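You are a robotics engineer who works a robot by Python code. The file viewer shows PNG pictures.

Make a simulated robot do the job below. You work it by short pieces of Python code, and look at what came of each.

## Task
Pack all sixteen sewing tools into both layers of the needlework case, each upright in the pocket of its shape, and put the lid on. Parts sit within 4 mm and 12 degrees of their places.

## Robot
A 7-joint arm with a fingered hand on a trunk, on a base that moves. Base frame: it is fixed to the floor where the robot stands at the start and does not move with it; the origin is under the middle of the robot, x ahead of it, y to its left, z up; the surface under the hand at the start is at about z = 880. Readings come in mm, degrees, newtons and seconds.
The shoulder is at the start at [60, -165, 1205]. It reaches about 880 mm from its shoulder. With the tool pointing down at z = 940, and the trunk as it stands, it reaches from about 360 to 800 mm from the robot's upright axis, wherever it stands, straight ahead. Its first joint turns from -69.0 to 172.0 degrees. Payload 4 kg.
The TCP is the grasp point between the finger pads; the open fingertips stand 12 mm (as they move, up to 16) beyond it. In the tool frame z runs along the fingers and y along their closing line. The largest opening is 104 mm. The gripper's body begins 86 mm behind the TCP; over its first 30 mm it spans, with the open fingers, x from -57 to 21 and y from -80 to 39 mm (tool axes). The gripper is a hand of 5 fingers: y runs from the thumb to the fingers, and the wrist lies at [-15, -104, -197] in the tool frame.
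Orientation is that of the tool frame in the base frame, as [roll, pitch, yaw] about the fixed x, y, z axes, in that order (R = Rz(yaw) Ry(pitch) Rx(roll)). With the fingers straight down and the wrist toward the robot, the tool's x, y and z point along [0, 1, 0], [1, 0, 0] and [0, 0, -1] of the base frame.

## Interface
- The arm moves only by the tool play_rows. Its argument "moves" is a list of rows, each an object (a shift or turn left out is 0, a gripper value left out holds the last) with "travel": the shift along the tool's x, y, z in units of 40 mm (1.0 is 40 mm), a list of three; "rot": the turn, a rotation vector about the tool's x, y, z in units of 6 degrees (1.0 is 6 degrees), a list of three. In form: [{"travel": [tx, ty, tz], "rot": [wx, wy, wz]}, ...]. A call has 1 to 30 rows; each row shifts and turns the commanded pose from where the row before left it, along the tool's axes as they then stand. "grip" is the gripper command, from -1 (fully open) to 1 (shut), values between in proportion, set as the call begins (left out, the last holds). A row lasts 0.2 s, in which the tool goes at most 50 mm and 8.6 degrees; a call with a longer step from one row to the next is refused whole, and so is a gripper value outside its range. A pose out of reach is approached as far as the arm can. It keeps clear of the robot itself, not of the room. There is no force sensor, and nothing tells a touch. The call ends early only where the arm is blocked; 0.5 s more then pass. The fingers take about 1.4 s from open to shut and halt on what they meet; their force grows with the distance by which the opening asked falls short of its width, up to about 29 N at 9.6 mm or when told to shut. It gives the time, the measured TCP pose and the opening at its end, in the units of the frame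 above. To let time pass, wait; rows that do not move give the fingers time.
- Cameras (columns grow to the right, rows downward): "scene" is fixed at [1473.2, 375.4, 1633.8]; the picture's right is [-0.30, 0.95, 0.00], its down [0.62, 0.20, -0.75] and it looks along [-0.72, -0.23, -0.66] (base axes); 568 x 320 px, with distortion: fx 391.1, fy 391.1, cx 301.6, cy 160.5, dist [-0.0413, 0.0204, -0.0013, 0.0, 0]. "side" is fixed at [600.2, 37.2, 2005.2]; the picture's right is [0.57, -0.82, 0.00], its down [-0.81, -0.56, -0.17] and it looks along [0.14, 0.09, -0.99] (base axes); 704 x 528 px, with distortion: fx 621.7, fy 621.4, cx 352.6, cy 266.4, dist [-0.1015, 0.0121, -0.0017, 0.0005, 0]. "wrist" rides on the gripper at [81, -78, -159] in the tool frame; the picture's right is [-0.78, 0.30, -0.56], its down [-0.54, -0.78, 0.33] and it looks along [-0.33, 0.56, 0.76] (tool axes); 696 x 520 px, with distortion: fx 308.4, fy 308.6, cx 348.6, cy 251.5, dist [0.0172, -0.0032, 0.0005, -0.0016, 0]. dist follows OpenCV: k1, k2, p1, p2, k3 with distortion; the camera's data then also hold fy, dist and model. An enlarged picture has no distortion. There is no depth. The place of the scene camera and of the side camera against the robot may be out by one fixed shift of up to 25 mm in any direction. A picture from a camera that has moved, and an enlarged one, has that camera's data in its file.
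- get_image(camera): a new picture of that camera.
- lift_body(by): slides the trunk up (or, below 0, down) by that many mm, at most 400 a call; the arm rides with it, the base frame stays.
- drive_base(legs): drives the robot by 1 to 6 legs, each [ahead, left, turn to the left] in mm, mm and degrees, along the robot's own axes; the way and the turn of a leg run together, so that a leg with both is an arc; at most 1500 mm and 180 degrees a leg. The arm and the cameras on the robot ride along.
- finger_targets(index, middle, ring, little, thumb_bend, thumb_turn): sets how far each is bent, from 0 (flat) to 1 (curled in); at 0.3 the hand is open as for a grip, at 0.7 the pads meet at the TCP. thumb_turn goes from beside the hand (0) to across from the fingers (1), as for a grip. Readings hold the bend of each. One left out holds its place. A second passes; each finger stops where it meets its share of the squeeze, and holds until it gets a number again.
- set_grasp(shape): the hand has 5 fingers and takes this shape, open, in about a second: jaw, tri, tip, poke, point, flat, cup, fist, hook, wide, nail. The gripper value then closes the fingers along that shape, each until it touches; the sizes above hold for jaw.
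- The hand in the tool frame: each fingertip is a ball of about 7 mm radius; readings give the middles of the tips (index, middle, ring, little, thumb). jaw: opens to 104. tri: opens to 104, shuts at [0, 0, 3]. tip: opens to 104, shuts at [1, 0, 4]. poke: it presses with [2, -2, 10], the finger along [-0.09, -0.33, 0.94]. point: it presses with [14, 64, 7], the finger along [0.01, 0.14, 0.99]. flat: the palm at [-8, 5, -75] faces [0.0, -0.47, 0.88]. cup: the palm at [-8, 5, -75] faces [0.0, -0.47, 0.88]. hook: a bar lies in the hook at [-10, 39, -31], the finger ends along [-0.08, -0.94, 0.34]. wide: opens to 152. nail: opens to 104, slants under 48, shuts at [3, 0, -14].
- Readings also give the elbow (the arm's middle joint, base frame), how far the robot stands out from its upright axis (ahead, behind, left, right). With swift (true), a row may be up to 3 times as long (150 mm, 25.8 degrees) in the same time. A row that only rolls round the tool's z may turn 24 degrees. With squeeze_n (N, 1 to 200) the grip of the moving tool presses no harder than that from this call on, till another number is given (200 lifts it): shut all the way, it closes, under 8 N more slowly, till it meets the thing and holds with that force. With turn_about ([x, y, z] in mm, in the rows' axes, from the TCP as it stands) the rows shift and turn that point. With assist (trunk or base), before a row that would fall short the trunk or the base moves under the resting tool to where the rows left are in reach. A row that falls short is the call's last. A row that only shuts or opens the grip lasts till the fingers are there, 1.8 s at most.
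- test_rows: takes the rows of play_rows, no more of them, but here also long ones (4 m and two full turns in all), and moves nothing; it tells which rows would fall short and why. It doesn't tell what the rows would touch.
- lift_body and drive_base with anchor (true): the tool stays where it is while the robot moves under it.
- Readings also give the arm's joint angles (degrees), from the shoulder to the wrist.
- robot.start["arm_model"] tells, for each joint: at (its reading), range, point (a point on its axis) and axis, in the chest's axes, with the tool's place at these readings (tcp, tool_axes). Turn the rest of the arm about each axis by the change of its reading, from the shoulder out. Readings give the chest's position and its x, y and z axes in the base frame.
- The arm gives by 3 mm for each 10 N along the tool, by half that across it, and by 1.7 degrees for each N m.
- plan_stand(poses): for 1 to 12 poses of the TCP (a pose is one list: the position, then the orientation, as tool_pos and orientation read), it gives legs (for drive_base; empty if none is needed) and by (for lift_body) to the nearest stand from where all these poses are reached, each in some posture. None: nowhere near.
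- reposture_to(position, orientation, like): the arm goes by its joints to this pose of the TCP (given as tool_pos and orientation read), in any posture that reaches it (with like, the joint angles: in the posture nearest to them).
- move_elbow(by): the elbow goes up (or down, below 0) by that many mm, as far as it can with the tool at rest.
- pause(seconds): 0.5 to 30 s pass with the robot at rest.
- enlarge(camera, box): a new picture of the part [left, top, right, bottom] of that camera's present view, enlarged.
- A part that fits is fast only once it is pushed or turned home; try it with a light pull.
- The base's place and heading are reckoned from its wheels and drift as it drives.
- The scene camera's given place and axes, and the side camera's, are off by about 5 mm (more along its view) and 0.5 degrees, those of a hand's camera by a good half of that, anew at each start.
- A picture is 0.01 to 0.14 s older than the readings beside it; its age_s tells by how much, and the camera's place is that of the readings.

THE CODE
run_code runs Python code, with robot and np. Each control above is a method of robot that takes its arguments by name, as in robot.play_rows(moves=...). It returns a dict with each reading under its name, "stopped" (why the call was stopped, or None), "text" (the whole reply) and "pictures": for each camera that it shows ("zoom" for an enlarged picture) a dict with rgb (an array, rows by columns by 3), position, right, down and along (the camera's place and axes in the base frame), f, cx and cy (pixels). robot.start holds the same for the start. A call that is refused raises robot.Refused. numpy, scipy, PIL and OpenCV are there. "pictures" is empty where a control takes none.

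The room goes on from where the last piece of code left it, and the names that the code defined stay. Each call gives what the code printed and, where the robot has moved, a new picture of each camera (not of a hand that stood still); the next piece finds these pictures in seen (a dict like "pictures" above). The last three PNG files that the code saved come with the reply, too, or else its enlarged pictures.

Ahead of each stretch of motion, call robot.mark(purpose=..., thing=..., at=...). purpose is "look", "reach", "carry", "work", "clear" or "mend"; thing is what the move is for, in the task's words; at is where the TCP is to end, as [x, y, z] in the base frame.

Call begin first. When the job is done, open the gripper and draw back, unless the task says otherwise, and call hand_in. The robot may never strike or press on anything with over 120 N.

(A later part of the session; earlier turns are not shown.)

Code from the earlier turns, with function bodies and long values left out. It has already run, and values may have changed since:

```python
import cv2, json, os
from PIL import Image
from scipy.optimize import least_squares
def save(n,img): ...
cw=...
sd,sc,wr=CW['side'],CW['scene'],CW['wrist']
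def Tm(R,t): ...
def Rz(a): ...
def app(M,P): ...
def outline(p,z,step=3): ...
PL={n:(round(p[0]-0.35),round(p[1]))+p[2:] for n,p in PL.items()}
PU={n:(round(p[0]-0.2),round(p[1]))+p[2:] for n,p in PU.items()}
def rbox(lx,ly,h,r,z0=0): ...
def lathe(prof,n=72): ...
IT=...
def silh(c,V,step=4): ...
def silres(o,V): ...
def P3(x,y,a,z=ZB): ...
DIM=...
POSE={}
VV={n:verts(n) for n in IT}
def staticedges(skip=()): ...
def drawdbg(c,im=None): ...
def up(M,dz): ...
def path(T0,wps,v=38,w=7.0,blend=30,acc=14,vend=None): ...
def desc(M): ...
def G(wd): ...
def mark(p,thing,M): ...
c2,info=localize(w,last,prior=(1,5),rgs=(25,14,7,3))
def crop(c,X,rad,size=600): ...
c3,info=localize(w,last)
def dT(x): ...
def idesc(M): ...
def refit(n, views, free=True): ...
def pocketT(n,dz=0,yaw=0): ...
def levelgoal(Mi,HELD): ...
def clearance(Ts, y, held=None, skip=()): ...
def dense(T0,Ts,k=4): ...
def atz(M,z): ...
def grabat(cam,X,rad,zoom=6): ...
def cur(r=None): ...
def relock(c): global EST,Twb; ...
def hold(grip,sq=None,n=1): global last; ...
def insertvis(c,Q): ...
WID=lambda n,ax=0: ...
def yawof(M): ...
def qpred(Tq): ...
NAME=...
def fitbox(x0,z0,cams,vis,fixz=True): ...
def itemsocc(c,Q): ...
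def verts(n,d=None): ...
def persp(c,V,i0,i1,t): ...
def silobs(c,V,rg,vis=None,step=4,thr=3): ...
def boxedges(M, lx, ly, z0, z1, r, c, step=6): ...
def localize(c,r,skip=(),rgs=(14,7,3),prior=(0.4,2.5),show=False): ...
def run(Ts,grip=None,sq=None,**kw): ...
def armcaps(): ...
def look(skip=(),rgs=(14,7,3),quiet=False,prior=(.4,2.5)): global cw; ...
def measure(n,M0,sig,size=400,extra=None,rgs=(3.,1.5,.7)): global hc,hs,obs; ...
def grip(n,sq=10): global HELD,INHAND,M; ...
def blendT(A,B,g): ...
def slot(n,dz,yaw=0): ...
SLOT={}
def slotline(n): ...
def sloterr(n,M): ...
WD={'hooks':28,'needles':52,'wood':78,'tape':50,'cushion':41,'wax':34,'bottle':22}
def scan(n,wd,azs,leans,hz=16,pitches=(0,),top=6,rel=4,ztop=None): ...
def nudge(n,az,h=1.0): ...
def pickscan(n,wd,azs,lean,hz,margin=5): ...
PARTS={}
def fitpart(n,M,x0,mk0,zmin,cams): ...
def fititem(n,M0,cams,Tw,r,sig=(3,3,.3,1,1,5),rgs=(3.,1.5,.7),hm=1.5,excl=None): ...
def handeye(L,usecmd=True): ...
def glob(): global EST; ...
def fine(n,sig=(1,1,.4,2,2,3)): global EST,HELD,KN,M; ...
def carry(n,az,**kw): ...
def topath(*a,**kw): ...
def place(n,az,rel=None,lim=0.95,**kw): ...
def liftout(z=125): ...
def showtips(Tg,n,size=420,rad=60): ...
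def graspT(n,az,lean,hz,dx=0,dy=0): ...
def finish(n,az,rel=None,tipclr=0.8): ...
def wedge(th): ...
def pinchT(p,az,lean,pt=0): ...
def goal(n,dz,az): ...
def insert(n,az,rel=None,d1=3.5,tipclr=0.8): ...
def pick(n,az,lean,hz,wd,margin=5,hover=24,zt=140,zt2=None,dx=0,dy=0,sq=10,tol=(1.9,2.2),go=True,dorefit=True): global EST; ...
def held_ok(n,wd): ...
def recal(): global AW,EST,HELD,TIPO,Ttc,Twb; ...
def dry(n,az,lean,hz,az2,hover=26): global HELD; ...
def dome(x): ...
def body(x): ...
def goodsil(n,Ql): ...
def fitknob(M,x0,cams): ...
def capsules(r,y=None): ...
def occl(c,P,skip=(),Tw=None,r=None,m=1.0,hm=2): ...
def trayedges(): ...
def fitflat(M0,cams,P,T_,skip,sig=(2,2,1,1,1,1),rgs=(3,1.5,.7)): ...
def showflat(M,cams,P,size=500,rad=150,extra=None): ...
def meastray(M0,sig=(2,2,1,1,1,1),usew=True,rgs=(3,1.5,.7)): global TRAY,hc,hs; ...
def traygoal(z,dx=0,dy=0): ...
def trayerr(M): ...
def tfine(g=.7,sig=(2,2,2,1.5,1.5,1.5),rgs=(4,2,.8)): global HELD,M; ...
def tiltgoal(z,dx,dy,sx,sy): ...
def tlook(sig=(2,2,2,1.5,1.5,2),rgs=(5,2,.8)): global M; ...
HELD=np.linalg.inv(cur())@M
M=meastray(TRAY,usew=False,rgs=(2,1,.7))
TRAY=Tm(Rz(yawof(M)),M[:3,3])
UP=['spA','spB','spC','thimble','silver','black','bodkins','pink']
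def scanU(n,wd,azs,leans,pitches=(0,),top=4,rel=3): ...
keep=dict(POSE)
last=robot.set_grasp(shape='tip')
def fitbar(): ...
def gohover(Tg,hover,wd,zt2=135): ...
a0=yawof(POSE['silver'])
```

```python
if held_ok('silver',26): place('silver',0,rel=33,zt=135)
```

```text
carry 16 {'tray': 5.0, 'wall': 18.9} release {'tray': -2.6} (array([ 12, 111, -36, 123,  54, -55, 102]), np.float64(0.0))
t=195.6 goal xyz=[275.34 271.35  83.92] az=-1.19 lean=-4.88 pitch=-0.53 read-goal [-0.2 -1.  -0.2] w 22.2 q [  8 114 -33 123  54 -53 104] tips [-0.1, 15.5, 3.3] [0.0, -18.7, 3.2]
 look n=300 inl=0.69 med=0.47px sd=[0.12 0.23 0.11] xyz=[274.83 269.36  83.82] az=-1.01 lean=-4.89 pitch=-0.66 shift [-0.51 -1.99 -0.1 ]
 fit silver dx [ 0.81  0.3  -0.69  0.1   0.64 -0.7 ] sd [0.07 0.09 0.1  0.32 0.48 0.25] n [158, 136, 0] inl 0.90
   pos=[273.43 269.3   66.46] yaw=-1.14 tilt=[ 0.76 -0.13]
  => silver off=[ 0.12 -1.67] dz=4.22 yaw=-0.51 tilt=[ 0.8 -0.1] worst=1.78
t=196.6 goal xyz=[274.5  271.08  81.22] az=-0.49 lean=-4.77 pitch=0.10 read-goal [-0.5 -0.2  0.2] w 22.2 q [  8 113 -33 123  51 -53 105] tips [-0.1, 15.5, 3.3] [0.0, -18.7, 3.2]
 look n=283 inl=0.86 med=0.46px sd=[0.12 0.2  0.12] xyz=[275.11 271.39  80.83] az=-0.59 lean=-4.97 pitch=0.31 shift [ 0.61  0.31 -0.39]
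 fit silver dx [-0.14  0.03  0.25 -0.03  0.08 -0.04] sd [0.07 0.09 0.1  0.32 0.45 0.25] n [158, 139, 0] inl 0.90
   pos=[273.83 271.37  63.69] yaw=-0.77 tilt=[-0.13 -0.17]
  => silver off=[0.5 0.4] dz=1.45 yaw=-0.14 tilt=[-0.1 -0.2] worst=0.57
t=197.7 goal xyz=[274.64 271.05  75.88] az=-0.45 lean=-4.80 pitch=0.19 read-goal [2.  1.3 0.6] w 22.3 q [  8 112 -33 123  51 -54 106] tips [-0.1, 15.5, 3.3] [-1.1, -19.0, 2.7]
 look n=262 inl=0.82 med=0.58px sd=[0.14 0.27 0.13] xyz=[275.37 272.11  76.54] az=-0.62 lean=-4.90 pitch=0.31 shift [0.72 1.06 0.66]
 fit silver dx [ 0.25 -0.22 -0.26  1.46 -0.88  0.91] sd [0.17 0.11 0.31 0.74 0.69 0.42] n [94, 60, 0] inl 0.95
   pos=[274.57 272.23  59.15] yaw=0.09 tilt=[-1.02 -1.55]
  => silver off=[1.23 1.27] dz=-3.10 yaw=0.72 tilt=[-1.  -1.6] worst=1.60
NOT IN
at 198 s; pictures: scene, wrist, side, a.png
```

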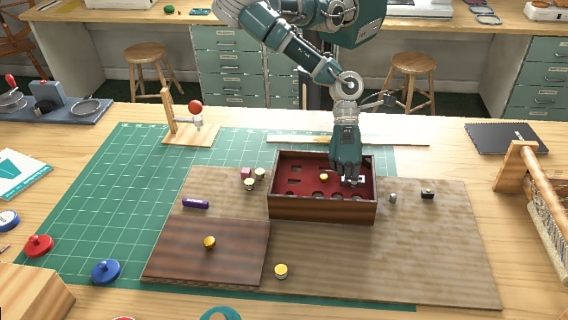

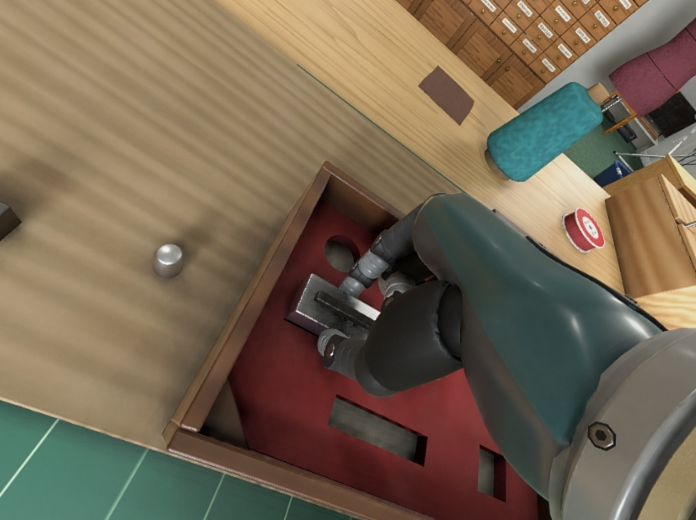

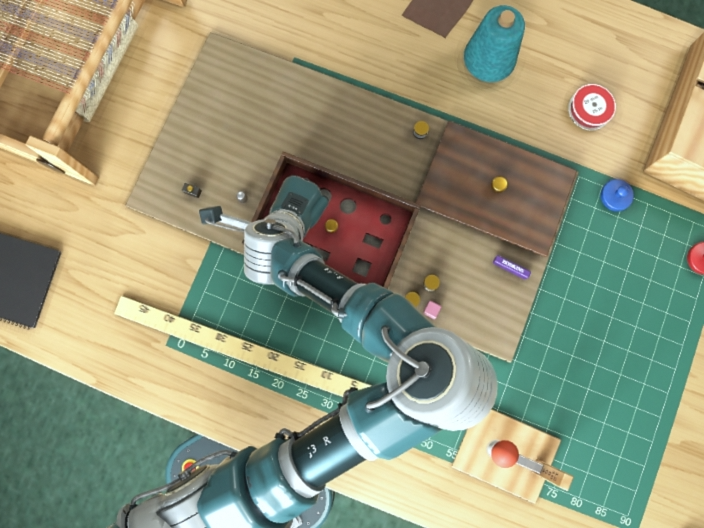

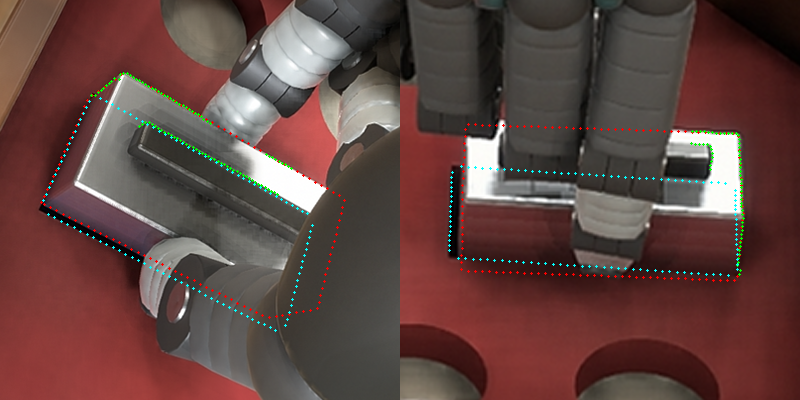

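```python
def retray():
    global TRAY
    M_=meastray(TRAY,sig=(1,1,.1,.05,.05,.4),usew=False,rgs=(2,1,.7));TRAY=Tm(Rz(yawof(M_)),M_[:3,3])
retray()
run([goal('silver',-3.6,0),goal('silver',-5,0)]);w_,dz,tl=fine('silver',(1.5,1.5,1.5,5,5,3))
if dz<-3.9 and tl<2.8 and w_<1.6:
    mark('clear',NAME['silver'],up(cur(),60));M0=cur()@HELD;hold(G(33));INHAND=None
    POSE['silver']=Tm(Rz(yawof(M0)),slot('silver',-10)[:3,3]);look(skip=('silver',),prior=(.3,1.5))
    M=measure('silver',POSE['silver'],(1,1,3,2,2,2),extra=slotline('silver'),rgs=(2.5,1.2,.7));sloterr('silver',M);POSE['silver']=M
```

```text
fit dx [-0.02  0.04 -0.01 -0.01  0.    0.01] sd [0.06 0.05 0.07 0.04 0.05 0.04] n [285, 237] inl 0.94 pos=[274.52 199.    48.19] yaw=-0.62 tilt=[0.   0.01]
t=198.4 goal xyz=[274.41 271.35  74.61] az=-1.36 lean=-3.34 pitch=-0.69 read-goal [0.1 1.  0. ] w 22.3 q [  6 111 -31 122  53 -56 104] tips [-0.1, 15.5, 3.3] [-1.1, -19.1, 2.4]
 look n=253 inl=0.74 med=0.71px sd=[0.16 0.28 0.16] xyz=[275.09 271.68  75.01] az=-1.26 lean=-3.23 pitch=-0.85 shift [0.68 0.33 0.4 ]
 fit silver dx [ 0.26 -0.65 -0.29  0.07 -0.09  1.61] sd [0.17 0.11 0.34 0.78 0.71 0.43] n [89, 54, 0] inl 0.97
   pos=[274.21 270.67  57.35] yaw=1.09 tilt=[0.06 0.03]
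  => silver off=[ 0.91 -0.33] dz=-4.89 yaw=1.72 tilt=[0.1 0. ] worst=1.77
at 198 s; pictures: scene, wrist, side, a.png
```

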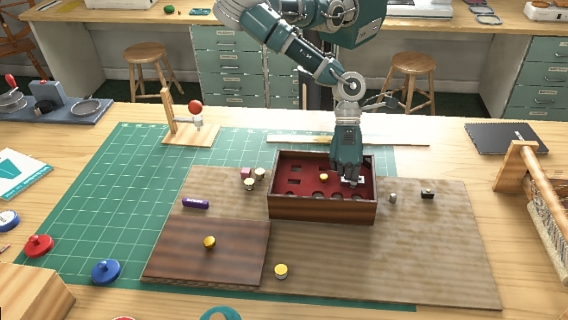

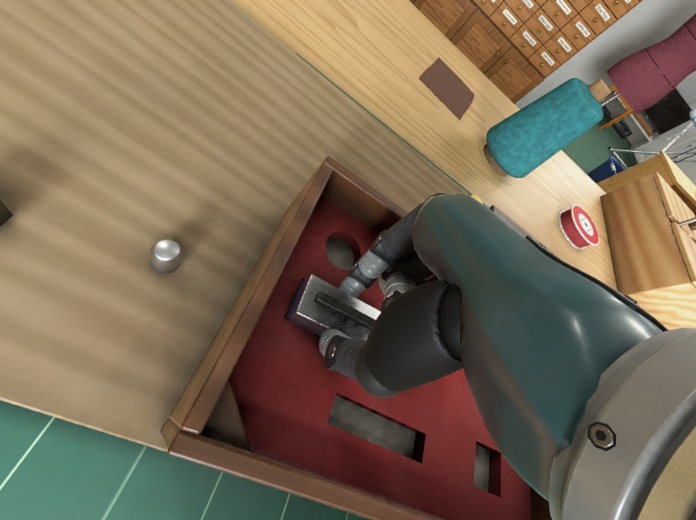

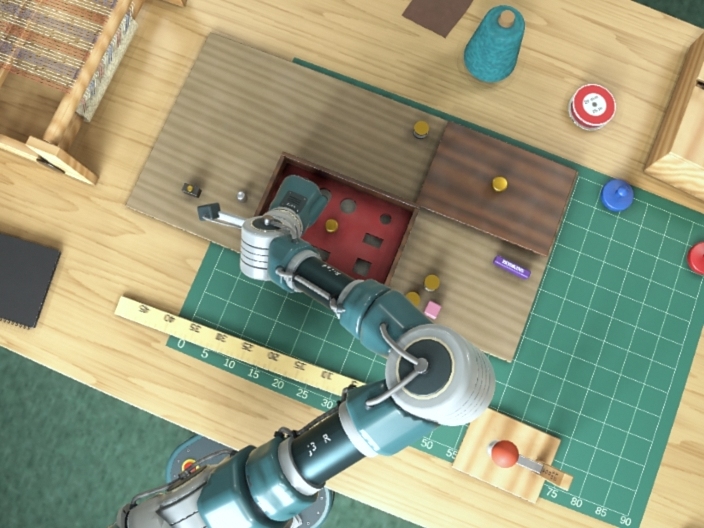

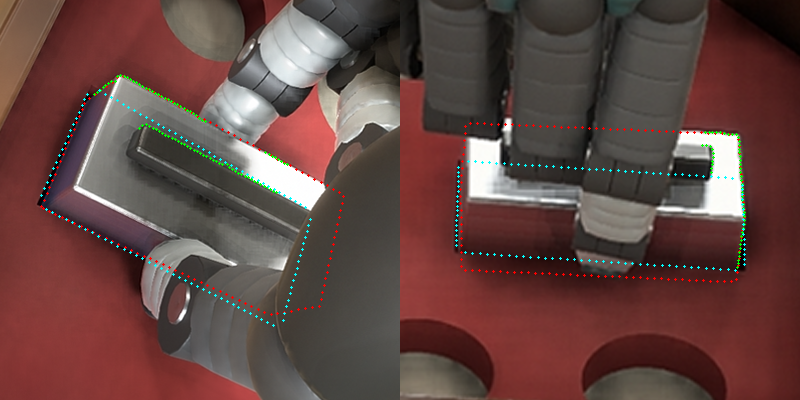

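```python
def release(n,rel):
    global INHAND,M
    mark('clear',NAME[n],up(cur(),60));M0=cur()@HELD;hold(G(rel));INHAND=None
    POSE[n]=Tm(Rz(yawof(M0)),slot(n,-10)[:3,3]);look(skip=(n,),prior=(.3,1.5))
    M=measure(n,POSE[n],(1,1,3,2,2,2),extra=slotline(n),rgs=(2.5,1.2,.7));sloterr(n,M);POSE[n]=M
release('silver',33)
save('b.png',cv2.resize(drawdbg(cw)[380:,:1700],None,fx=.7,fy=.7,interpolation=cv2.INTER_AREA))
```

```text
t=200.0 None w 33.9 tips [-0.5, 24.1, 3.6] [0.2, -25.6, 2.8]
 look n=245 inl=0.75 med=0.66px sd=[0.15 0.26 0.15] xyz=[275.19 271.9   74.58] az=-1.22 lean=-3.34 pitch=-0.84 shift [ 0.48  0.41 -0.21]
 fit silver dx [ 0.71  0.17 -0.38  1.22 -0.74 -0.59] sd [0.19 0.11 0.38 0.88 0.6  0.45] n [113, 49, 0] inl 1.00
   pos=[274.19 271.52  51.86] yaw=0.44 tilt=[-0.72 -1.23]
  => silver off=[0.89 0.52] dz=-10.37 yaw=1.06 tilt=[-0.7 -1.2] worst=1.42
at 200 s; pictures: scene, wrist, side, a.png, b.png
```

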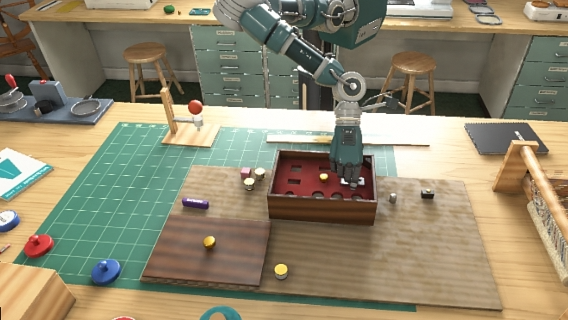

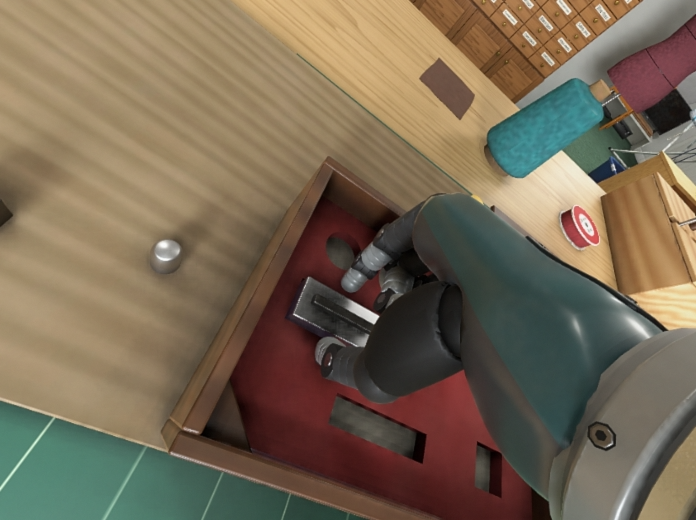

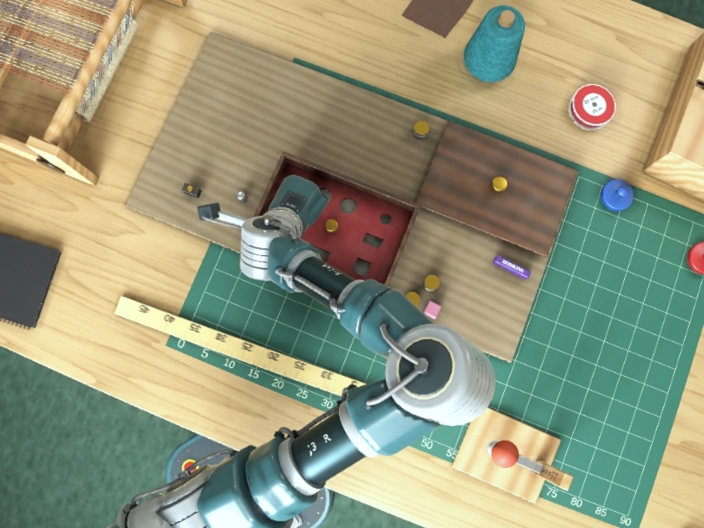

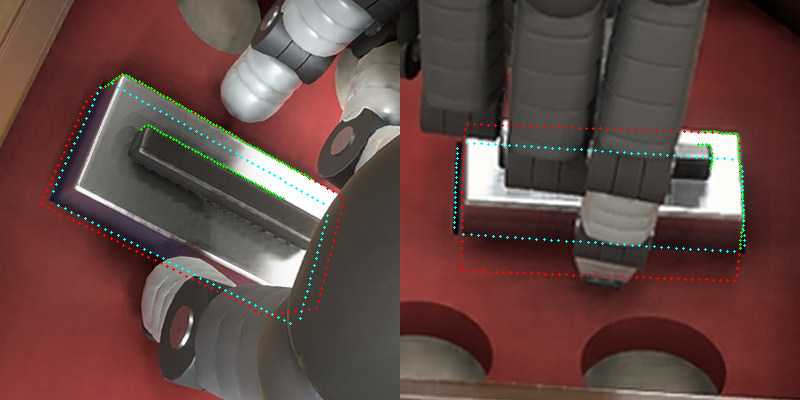

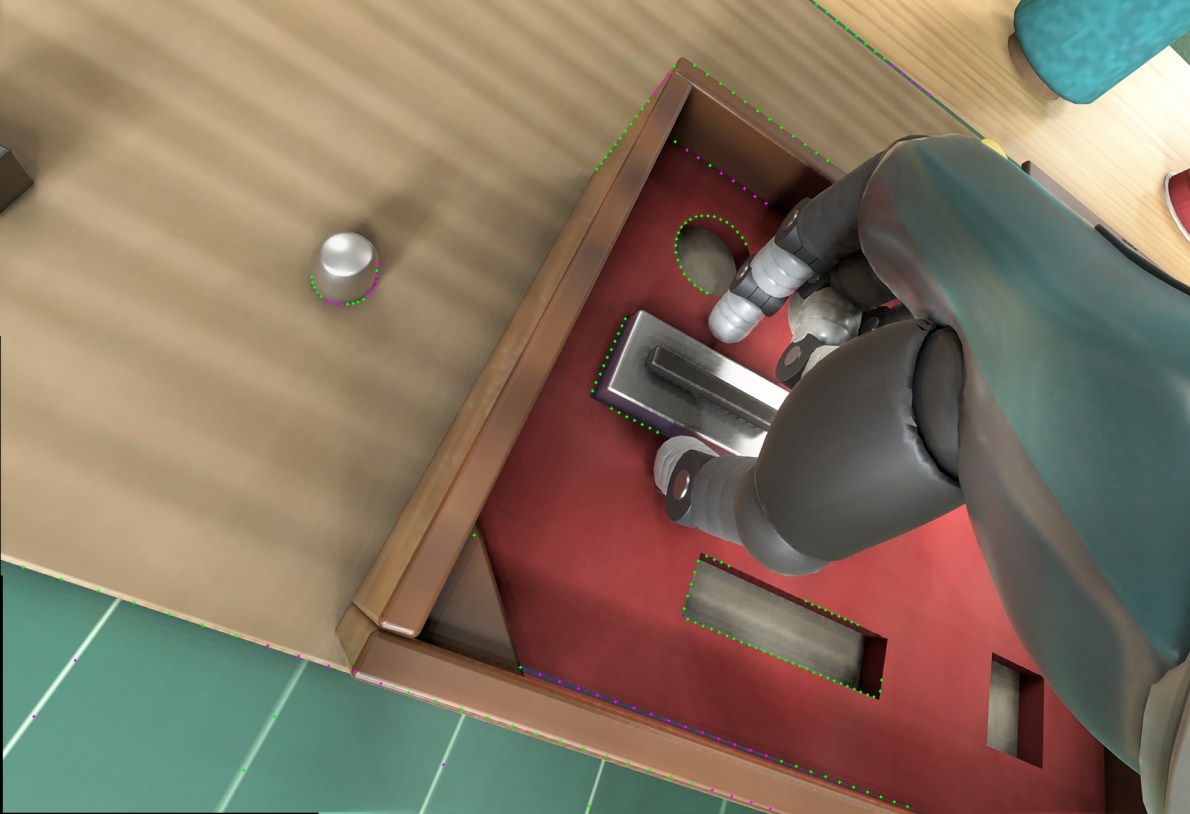

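```python
_se=staticedges
def staticedges(skip=()):
    P,T_,k_=_se(skip);p=app(np.linalg.inv(TRAY),P)
    ontray=np.abs(p[:,2]-14.05)<.5;out=(np.abs(p[:,0])>75)|(np.abs(p[:,1])>112)|((p[:,1]-p[:,0])>165)
    m=~(ontray&out)&~(np.abs(P[:,2]-25.3)<.5);return P[m],T_[m],k_[m]
def trayedges():
    E=[outline(p[:2]+tuple(v+0.2 for v in p[2:]),14.05,2.5) for p in PU.values()]
    return np.vstack([e[0] for e in E]),np.vstack([e[1] for e in E])
def relocate(n):
    X=POSE[n][:3,3]+[0,0,10];cams=[grabat('scene',X,45),grabat('side',X,45)]
    M,obs=fititem(n,POSE[n],cams,cur(),last,sig=(2,2,.02,.02,.02,3 if IT[n][0]=='b' else .01),rgs=(2,1,.7));POSE[n]=M
relocate('black')
a0=yawof(POSE['black']);pick('black',a0,-5,13.2,16,hover=22,zt=128,dorefit=False)
if held_ok('black',16): place('black',0,rel=23,zt=135)
```

```text
fit black dx [-0.21  0.41 -0.    0.    0.   -0.48] sd [0.06 0.07 0.02 0.02 0.02 0.45] n [159, 171] inl 0.88
 way {'black': 11.2}
t=202.7 goal xyz=[253.81 469.35  46.71] az=1.68 lean=-5.00 pitch=-0.00 read-goal [-0.1  0.6 -0.9] w 34.2 q [-53 133  24 108  59 -56 124] tips [-0.5, 24.1, 3.6] [0.2, -25.6, 2.8]
 look n=159 inl=0.98 med=0.26px sd=[0.16 0.42 0.24] xyz=[253.55 469.88  46.48] az=1.83 lean=-5.22 pitch=0.08 shift [-0.27  0.53 -0.23]
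 clearance {}
t=203.9 goal xyz=[253.81 469.35  24.71] az=1.68 lean=-5.00 pitch=-0.00 read-goal [ 0.6 -0.6  0.4] w 26.2 q [-57 133  24 107  56 -55 126] tips [0.2, 20.5, 4.5] [-0.3, -21.1, 2.9]
 look n=160 inl=0.94 med=0.20px sd=[0.13 0.28 0.21] xyz=[254.01 469.03  24.27] az=1.79 lean=-5.20 pitch=0.06 shift [ 0.19 -0.32 -0.44]
 off in tool [-0.36  0.18  0.41]
t=205.5 None w 12.9 tips [0.7, 11.8, 4.0] [-0.7, -14.2, 3.5]
 look n=120 inl=0.93 med=0.18px sd=[0.16 0.22 0.34] xyz=[254.52 469.16  23.97] az=1.80 lean=-5.20 pitch=0.05 shift [ 0.51  0.12 -0.3 ]
 fit black dx [ 0.34  0.36  0.19 -0.47  0.26  1.49] sd [0.11 0.09 0.19 0.53 0.73 0.61] n [116, 26, 0] inl 0.97
   pos=[253.49 469.92   8.39] yaw=3.17 tilt=[0.24 0.48]
 carry 18 {'tray': 5.0, 'wall': 19.9} release {'tray': -3.8, 'wall': 9.2} (array([  4, 135, -63, 121,  18, -17, 142]), np.float64(0.2))
t=209.6 goal xyz=[280.61 123.98  82.81] az=-2.00 lean=-5.67 pitch=0.30 read-goal [ 0.5 -1.5 -0.2] w 13.0 q [ 33 127 -72 122  50 -31  95] tips [0.7, 11.8, 4.0] [0.1, -12.7, 2.9]
 look n=534 inl=0.79 med=0.44px sd=[0.1  0.12 0.07] xyz=[281.12 122.54  83.35] az=-2.03 lean=-5.55 pitch=0.22 shift [ 0.52 -1.44  0.54]
 fit black dx [ 0.73 -0.29 -0.46  0.39 -0.06 -0.55] sd [0.11 0.1  0.19 0.52 0.76 0.6 ] n [110, 60, 0] inl 0.96
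   pos=[280.95 123.26  67.32] yaw=-1.20 tilt=[ 0.02 -0.27]
  => black off=[ 1.26 -1.66] dz=5.08 yaw=-0.58 tilt=[ 0.  -0.3] worst=1.74
t=210.3 goal xyz=[279.89 124.29  79.87] az=-1.45 lean=-5.28 pitch=0.25 read-goal [ 0.7 -0.1 -0. ] w 13.0 q [ 34 127 -72 122  49 -31  96] tips [0.7, 11.8, 4.0] [0.1, -12.7, 2.9]
 look n=530 inl=0.78 med=0.49px sd=[0.09 0.12 0.07] xyz=[279.9  123.52  80.52] az=-1.54 lean=-5.56 pitch=0.19 shift [ 0.01 -0.77  0.65]
 fit black dx [ 0.04 -0.04 -0.14  0.22  0.16  0.19] sd [0.1  0.1  0.17 0.5  0.74 0.59] n [111, 60, 0] inl 0.95
   pos=[279.71 124.27  64.34] yaw=-0.52 tilt=[ 0.21 -0.51]
  => black off=[ 0.   -0.67] dz=2.10 yaw=0.10 tilt=[ 0.2 -0.5] worst=0.68
t=211.2 goal xyz=[279.84 124.33  74.92] az=-1.64 lean=-5.06 pitch=0.42 read-goal [ 0.4 -0.9  0.6] w 13.0 q [ 35 126 -73 122  47 -32  97] tips [0.7, 11.8, 4.0] [0.1, -12.7, 2.9]
 look n=510 inl=0.77 med=0.46px sd=[0.09 0.11 0.07] xyz=[279.66 124.36  76.02] az=-1.53 lean=-5.10 pitch=0.70 shift [-0.19  0.03  1.1 ]
 fit black dx [ 0.04 -0.01  0.07 -0.3  -1.23 -0.34] sd [0.17 0.12 0.37 1.12 1.33 0.87] n [81, 31, 0] inl 0.90
   pos=[279.97 124.89  59.92] yaw=-0.85 tilt=[-1.52  0.28]
  => black off=[ 0.26 -0.04] dz=-2.32 yaw=-0.23 tilt=[-1.5  0.3] worst=0.32
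NOT IN
at 211 s; pictures: scene, wrist, side, a.png
```

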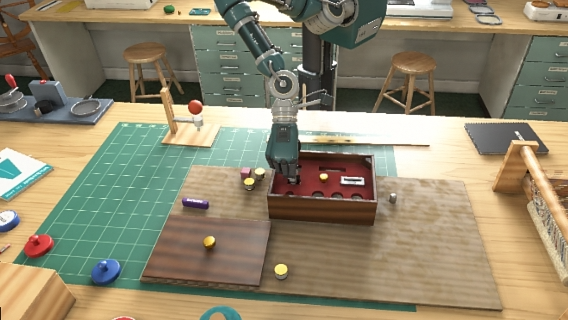

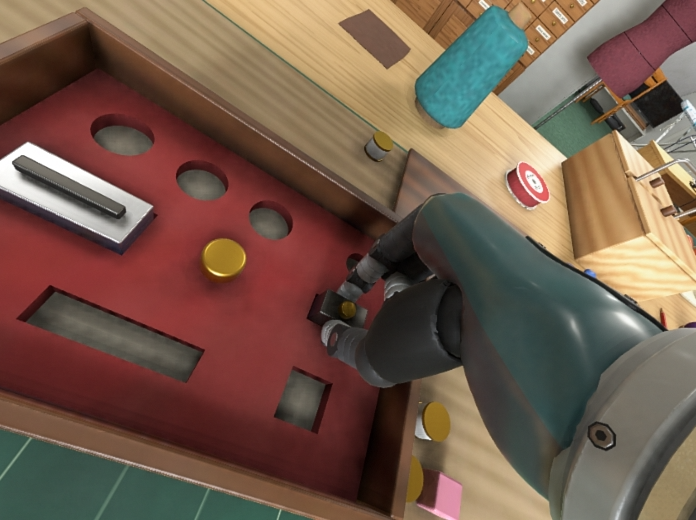

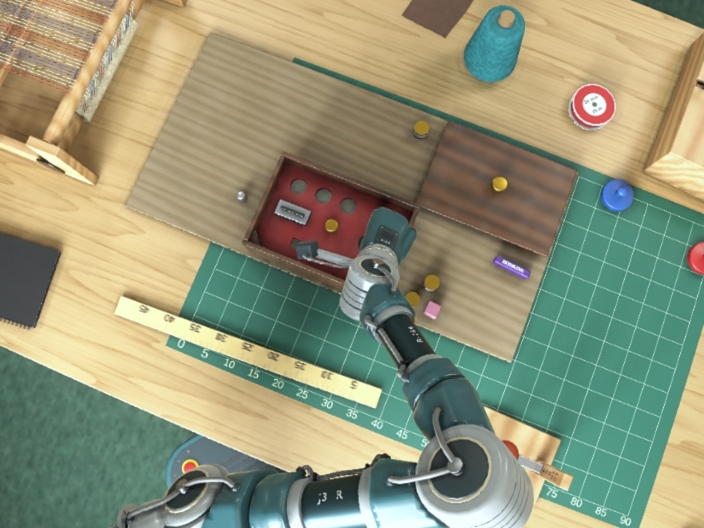

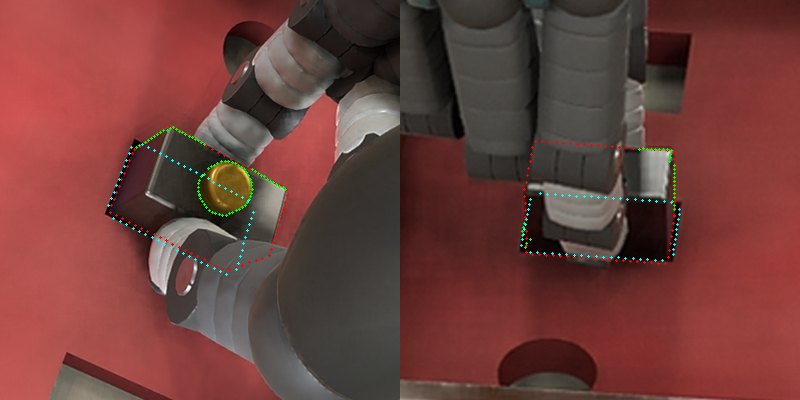

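```python
finish('black',0,23,tipclr=0.0)
# thimble profile from the views taken so far
def thimv(x): return lathe([(x[0]/2-.4,0),(x[0]/2,.5),(x[0]/2,x[1]),(x[2]/2,x[3]),((x[2]/2+x[4]/2)/2+.5,(x[3]+x[5])/2+.3),(x[4]/2,x[5]-.5),(1,x[5])])
x0=np.array([18,2,15.5,18,11,22,276.7,377.8]);x=x0.copy();cams=[sd,sc,c2,c3]
for rg in (6,3,2.5):
    o1=[silobs(c,app(P3(x[6],x[7],0),thimv(x)),rg,None,step=2,thr=2) for c in cams]
    res=least_squares(lambda x:np.concatenate([silres(o,app(P3(x[6],x[7],0),thimv(x))) for o in o1]+[(x-x0)*.4]),x,loss='cauchy',f_scale=.5);x=res.x
print(x.round(2),np.mean(np.abs(res.fun)<1));xth=x
ims=[]
for c in cams:
    V=app(P3(x[6],x[7],0),thimv(x));d=crop(c,V.mean(0),20,280);im=d['rgb'].copy()
    for u in silh(d,V,6)[0]: cv2.circle(im,tuple(np.round(u).astype(int)),1,(255,0,0),-1)
    ims.append(im)
save('b.png',np.hstack(ims))
pickscan('thimble',18,[10,25,40,58],12,14.5)
```

```text
depth 4.1
t=212.6 goal xyz=[279.82 124.33  74.22] az=-1.29 lean=-5.34 pitch=-0.82 read-goal [-1.1  1.1  0.1] w 13.2 q [ 33 126 -72 121  50 -31  95] tips [1.3, 11.6, 2.8] [0.1, -12.7, 2.9]
t=213.9 None w 23.2 tips [1.0, 16.3, 2.8] [0.4, -19.0, 3.7]
 look n=518 inl=0.80 med=0.44px sd=[0.08 0.11 0.06] xyz=[279.28 124.89  73.35] az=-1.25 lean=-5.61 pitch=-0.79 shift [-0.55  0.56 -0.87]
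 fit black dx [-0.69  0.65  0.24  0.53 -0.5  -0.42] sd [0.18 0.14 0.38 1.37 1.26 0.87] n [83, 21, 0] inl 0.83
   pos=[279.16 125.73  52.48] yaw=-1.05 tilt=[-0.51 -0.52]
  => black off=[-0.56  0.79] dz=-9.76 yaw=-0.42 tilt=[-0.5 -0.5] worst=0.84
[ 18.05   8.25  12.84  22.7   10.    22.72 276.2  378.42] 0.7164179104477612
10 {'wall': 11.4} [ 30  63 -33 108  29 -96  66] 0.0
25 {'wall': 16.7} [ 27  69 -33 111  34 -82  57] 0.0
40 {'wall': 19.9} [ 24  76 -34 112  40 -68  47] 0.3
58 {'wall': 12.7} [ 18  81 -30 110  51 -52  27] 0.0
at 214 s; pictures: scene, wrist, side, a.png, b.png
```

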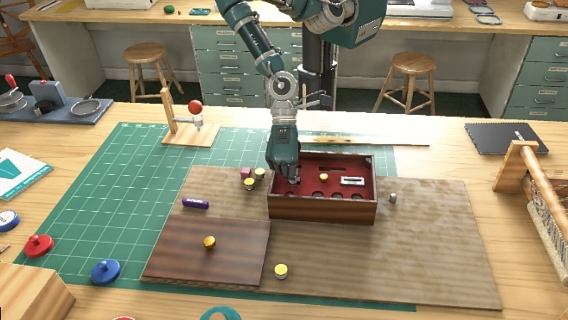

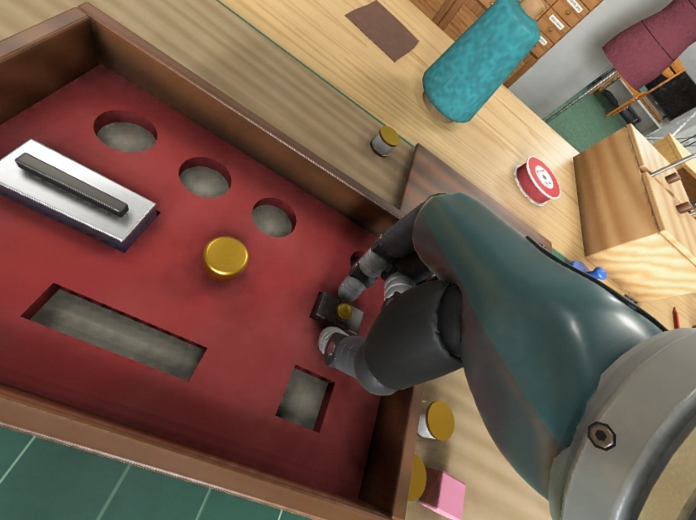

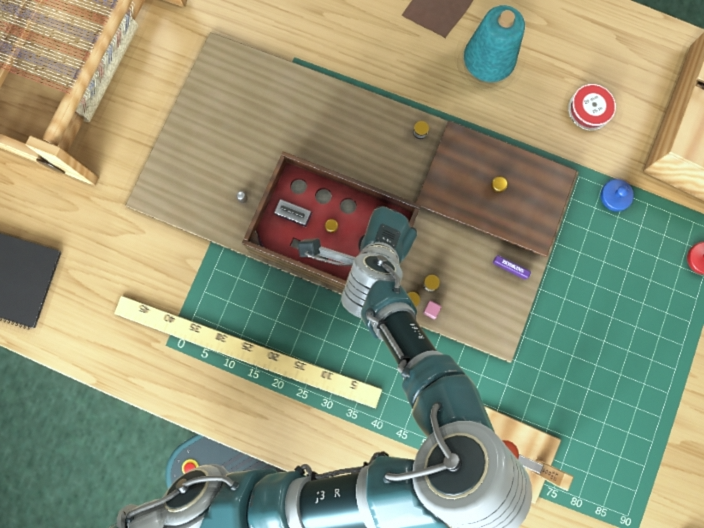

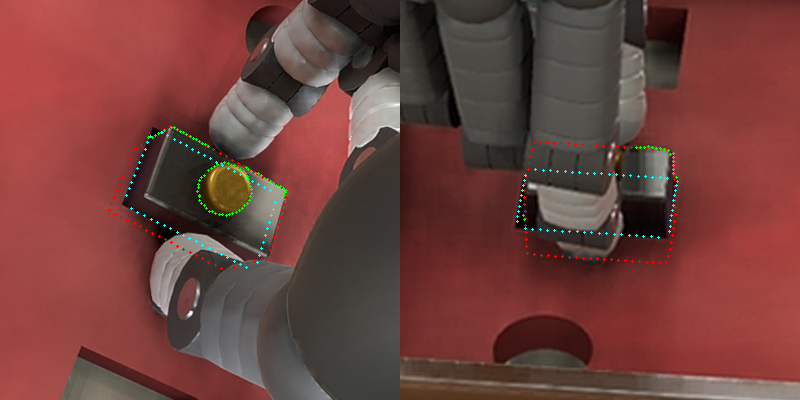

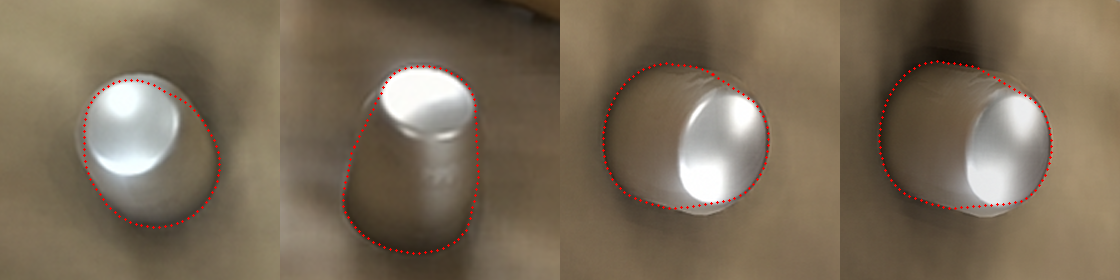

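```python
disc=lambda x:lathe([(x[0]/2,x[1]),(x[0]/2-.05,x[1]+.05)])
x0=np.array([13.3,22,276.7,377.8]);x=x0.copy()
for rg in (6,3,2.5):
    o1=[silobs(c,app(P3(x[2],x[3],0),disc(x)),rg,None,step=2) for c in cams]
    res=least_squares(lambda x:np.concatenate([silres(o,app(P3(x[2],x[3],0),disc(x))) for o in o1]+[(x-x0)*.2]),x,loss='cauchy',f_scale=.5);x=res.x
print(x.round(2),np.mean(np.abs(res.fun)<1));xd=x;POSE['thimble']=P3(x[2],x[3],0)
VV['thimble']=lathe([(8.8,0),(9,.4),(8.1,18.6),(xd[0]/2,xd[1]),(3,xd[1]+.6)]);PARTS['thimble']=(disc(xd),0)
ims=[]
for c in cams:
    V=app(POSE['thimble'],VV['thimble']);d=crop(c,V.mean(0),20,280);im=d['rgb'].copy()
    for u in np.r_[silh(d,V,9)[0],silh(d,app(POSE['thimble'],disc(xd)),9)[0]]: cv2.circle(im,tuple(np.round(u).astype(int)),1,(255,0,0),-1)
    ims.append(im)
save('b.png',np.hstack(ims))
```

```text
[ 13.83  21.58 275.92 378.27] 0.7088235294117647
at 214 s; pictures: b.png
```

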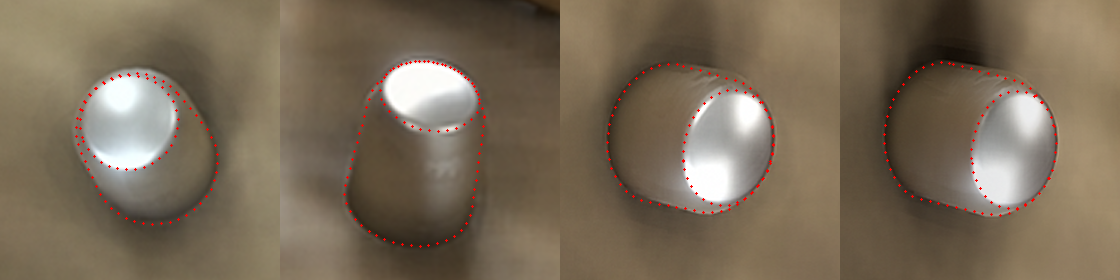

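```python
POSE['thimble']=P3(276.3,378.2,0)
_good3=goodsil
def goodsil(n,Ql): return Ql[:,2]<19 if n=='thimble' else _good3(n,Ql)
pick('thimble',38,12,14.3,17,hover=26,zt=128,dorefit=False)
Image.open('a.png').save('b.png')
if held_ok('thimble',17): carry('thimble',57,zt=135)
```

```text
way {'thimble': 12.7, 'black': 18.8}
t=217.2 goal xyz=[276.37 379.06  51.77] az=38.00 lean=12.00 pitch=-0.00 read-goal [ 0.   0.  -2.1] w 24.4 q [-37 116   9 114  49 -47  76] tips [0.0, 18.6, 4.2] [-0.2, -19.1, 2.7]
 look n=142 inl=0.89 med=0.29px sd=[0.14 0.15 0.15] xyz=[276.94 379.55  50.59] az=37.99 lean=11.78 pitch=-0.16 shift [ 0.58  0.49 -1.18]
 clearance {'wall': 19.8}
t=218.3 goal xyz=[276.37 379.06  25.77] az=38.00 lean=12.00 pitch=-0.00 read-goal [-0.4 -1.6  2.3] w 24.4 q [-43 115  11 114  44 -46  80] tips [0.0, 18.6, 4.2] [-0.2, -19.1, 2.7]
 look n=115 inl=0.90 med=0.18px sd=[0.16 0.19 0.21] xyz=[276.02 377.72  28.78] az=37.90 lean=12.35 pitch=-0.01 shift [-0.35 -1.34  3.01]
 off in tool [-1.44 -1.1  -2.77]
t=218.8 goal xyz=[276.37 379.06  25.77] az=38.00 lean=12.00 pitch=-0.00 read-goal [ 0.3 -0.4 -0.2] w 24.4 q [-43 115  12 113  43 -46  81] tips [0.0, 18.6, 4.2] [-0.2, -19.1, 2.7]
 look n=113 inl=0.92 med=0.15px sd=[0.15 0.19 0.18] xyz=[277.14 377.4   25.33] az=37.96 lean=12.05 pitch=0.17 shift [ 0.77 -1.66 -0.44]
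t=220.2 None w 13.8 tips [0.6, 12.5, 4.3] [0.3, -13.7, 2.0]
 look n=86 inl=1.00 med=0.15px sd=[0.11 0.15 0.15] xyz=[277.19 377.45  24.59] az=37.96 lean=12.04 pitch=0.17 shift [ 0.05  0.05 -0.74]
 fit thimble dx [ 0.51  0.27 -0.08 -1.59  3.64  0.  ] sd [0.22 0.11 0.22 0.63 0.77 0.01] n [89, 36, 0] inl 0.78
   pos=[275.86 378.05   8.16] yaw=-0.05 tilt=[3.64 1.58]
 carry 16 {'tray': 5.1, 'wall': 10.3, 'black': 19.8} release {'tray': -4.0, 'wall': 5.1, 'black': 13.2} (array([ 27, 124, -73, 105,   1,  10,  87]), np.float64(0.0))
t=224.5 goal xyz=[324.26 117.55  83.7 ] az=57.00 lean=13.03 pitch=4.02 read-goal [ 1.3 -1.7 -1. ] w 13.2 q [ 54 122 -84 106 117 -20 -38] tips [0.9, 14.3, 3.9] [-0.6, -14.6, 3.3]
 look n=487 inl=0.81 med=0.32px sd=[0.09 0.1  0.1 ] xyz=[324.29 116.55  83.63] az=57.00 lean=12.67 pitch=4.07 shift [ 0.03 -1.   -0.07]
 fit thimble dx [-0.05 -0.12 -0.16  0.17  1.16  0.  ] sd [0.15 0.11 0.13 0.61 0.71 0.01] n [98, 49, 0] inl 0.74
   pos=[323.28 117.35  67.02] yaw=19.04 tilt=[ 1.43 -0.03]
  => thimble off=[-0.35 -1.11] dz=4.78 yaw=0.00 tilt=[ 1.4 -0. ] worst=1.17
t=225.3 goal xyz=[324.23 117.67  80.47] az=57.00 lean=13.89 pitch=4.82 read-goal [0.2 0.3 1.4] w 13.2 q [ 53 122 -84 106 115 -17 -36] tips [0.9, 14.3, 3.9] [0.4, -15.0, 3.4]
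 look n=479 inl=0.80 med=0.29px sd=[0.09 0.09 0.1 ] xyz=[324.85 117.5   80.95] az=57.15 lean=14.09 pitch=4.73 shift [ 0.62 -0.17  0.49]
 fit thimble dx [-0.52 -0.22 -0.13  1.04 -0.37  0.  ] sd [0.19 0.1  0.17 0.59 0.7  0.01] n [97, 42, 0] inl 0.74
   pos=[323.88 118.14  64.2 ] yaw=19.07 tilt=[-0.12 -0.92]
  => thimble off=[ 0.24 -0.31] dz=1.96 yaw=0.00 tilt=[-0.1 -0.9] worst=0.39
at 225 s; pictures: scene, wrist, side, b.png, a.png
```

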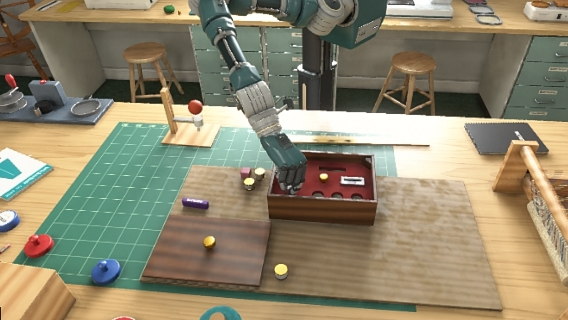

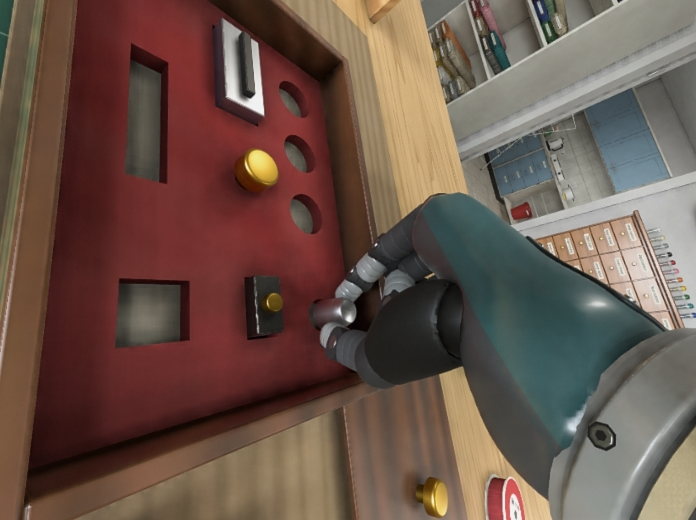

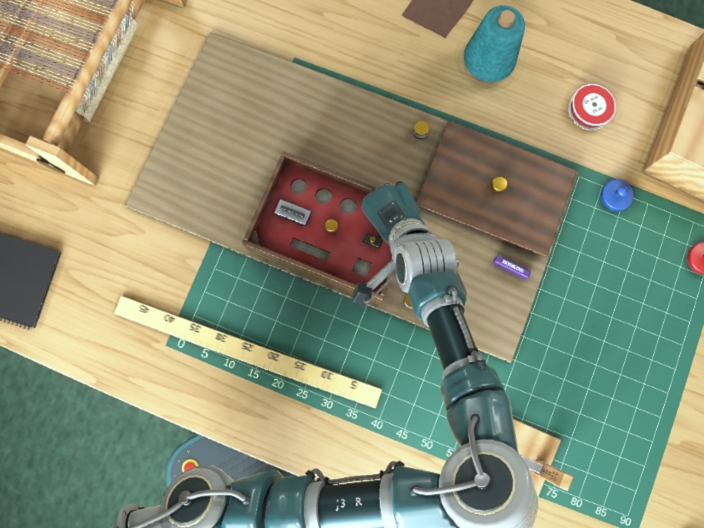

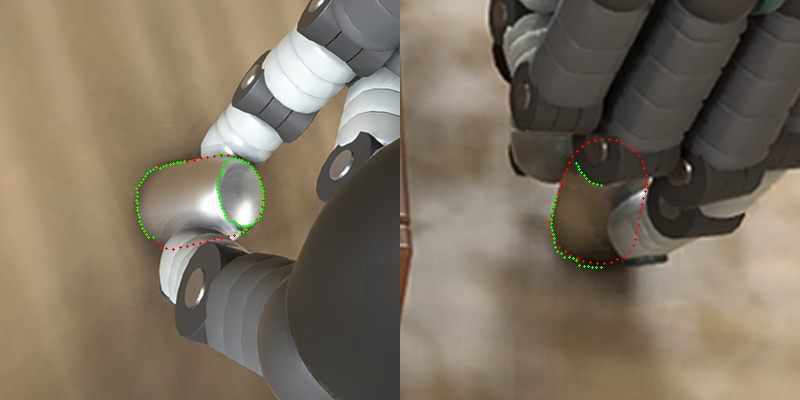

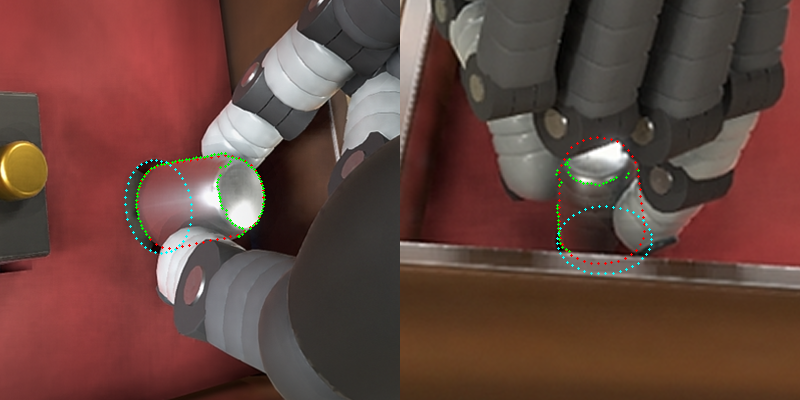

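```python
def insert(n,az,rel=None,d1=3.5,tipclr=0.2):
    z0=(np.linalg.inv(slot(n,0))@cur()@HELD)[2,3]
    Ta=goal(n,max(z0,.9),az);Tb=goal(n,-d1,az)
    run([Ta,goal(n,min(z0,.9)-1.3,az),Tb]);w_,dz,tl=fine(n,(1.5,1.5,1.5,5,5,3))
    if dz>-d1+1.25 or tl>3.0 or w_>1.6: print('NOT IN');return False
    return finish(n,az,rel,tipclr)
insert('thimble',57,25)
```

```text
t=226.3 goal xyz=[324.65 118.08  75.5 ] az=57.00 lean=14.48 pitch=3.89 read-goal [0.7 0.1 1.4] w 13.2 q [ 50 122 -83 107 113 -16 -35] tips [0.9, 14.3, 3.9] [0.4, -15.0, 3.4]
 look n=469 inl=0.83 med=0.26px sd=[0.08 0.09 0.09] xyz=[325.13 118.45  76.27] az=57.25 lean=14.63 pitch=3.98 shift [0.48 0.37 0.77]
 fit thimble dx [-0.19  0.07  0.15  0.62 -0.05  0.  ] sd [0.29 0.13 0.19 0.88 1.25 0.01] n [74, 27, 0] inl 0.73
   pos=[323.93 118.99  59.65] yaw=19.13 tilt=[-0.02 -0.61]
  => thimble off=[0.28 0.53] dz=-2.58 yaw=0.00 tilt=[-0.  -0.6] worst=0.60
 depth 4.2
t=227.2 goal xyz=[324.85 118.09  74.62] az=57.00 lean=14.94 pitch=3.46 read-goal [-0.5 -1.5  0.1] w 13.4 q [ 48 122 -82 107 112 -14 -33] tips [0.9, 13.0, 3.3] [-0.2, -13.9, 2.7]
t=228.6 None w 25.9 tips [-0.3, 19.9, 3.7] [-0.6, -20.0, 2.3]
 look n=474 inl=0.80 med=0.25px sd=[0.08 0.09 0.09] xyz=[324.42 118.    75.12] az=56.81 lean=14.90 pitch=3.58 shift [-0.43 -0.09  0.5 ]
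 fit thimble dx [ 0.75 -0.24  0.15 -0.07  2.07  0.  ] sd [0.22 0.16 0.17 1.24 1.1  0.01] n [70, 46, 0] inl 0.66
   pos=[323.93 118.28  52.4 ] yaw=18.86 tilt=[1.93 0.73]
  => thimble off=[ 0.29 -0.17] dz=-9.84 yaw=0.00 tilt=[1.9 0.8] worst=0.33
at 229 s; pictures: scene, wrist, side, a.png
```

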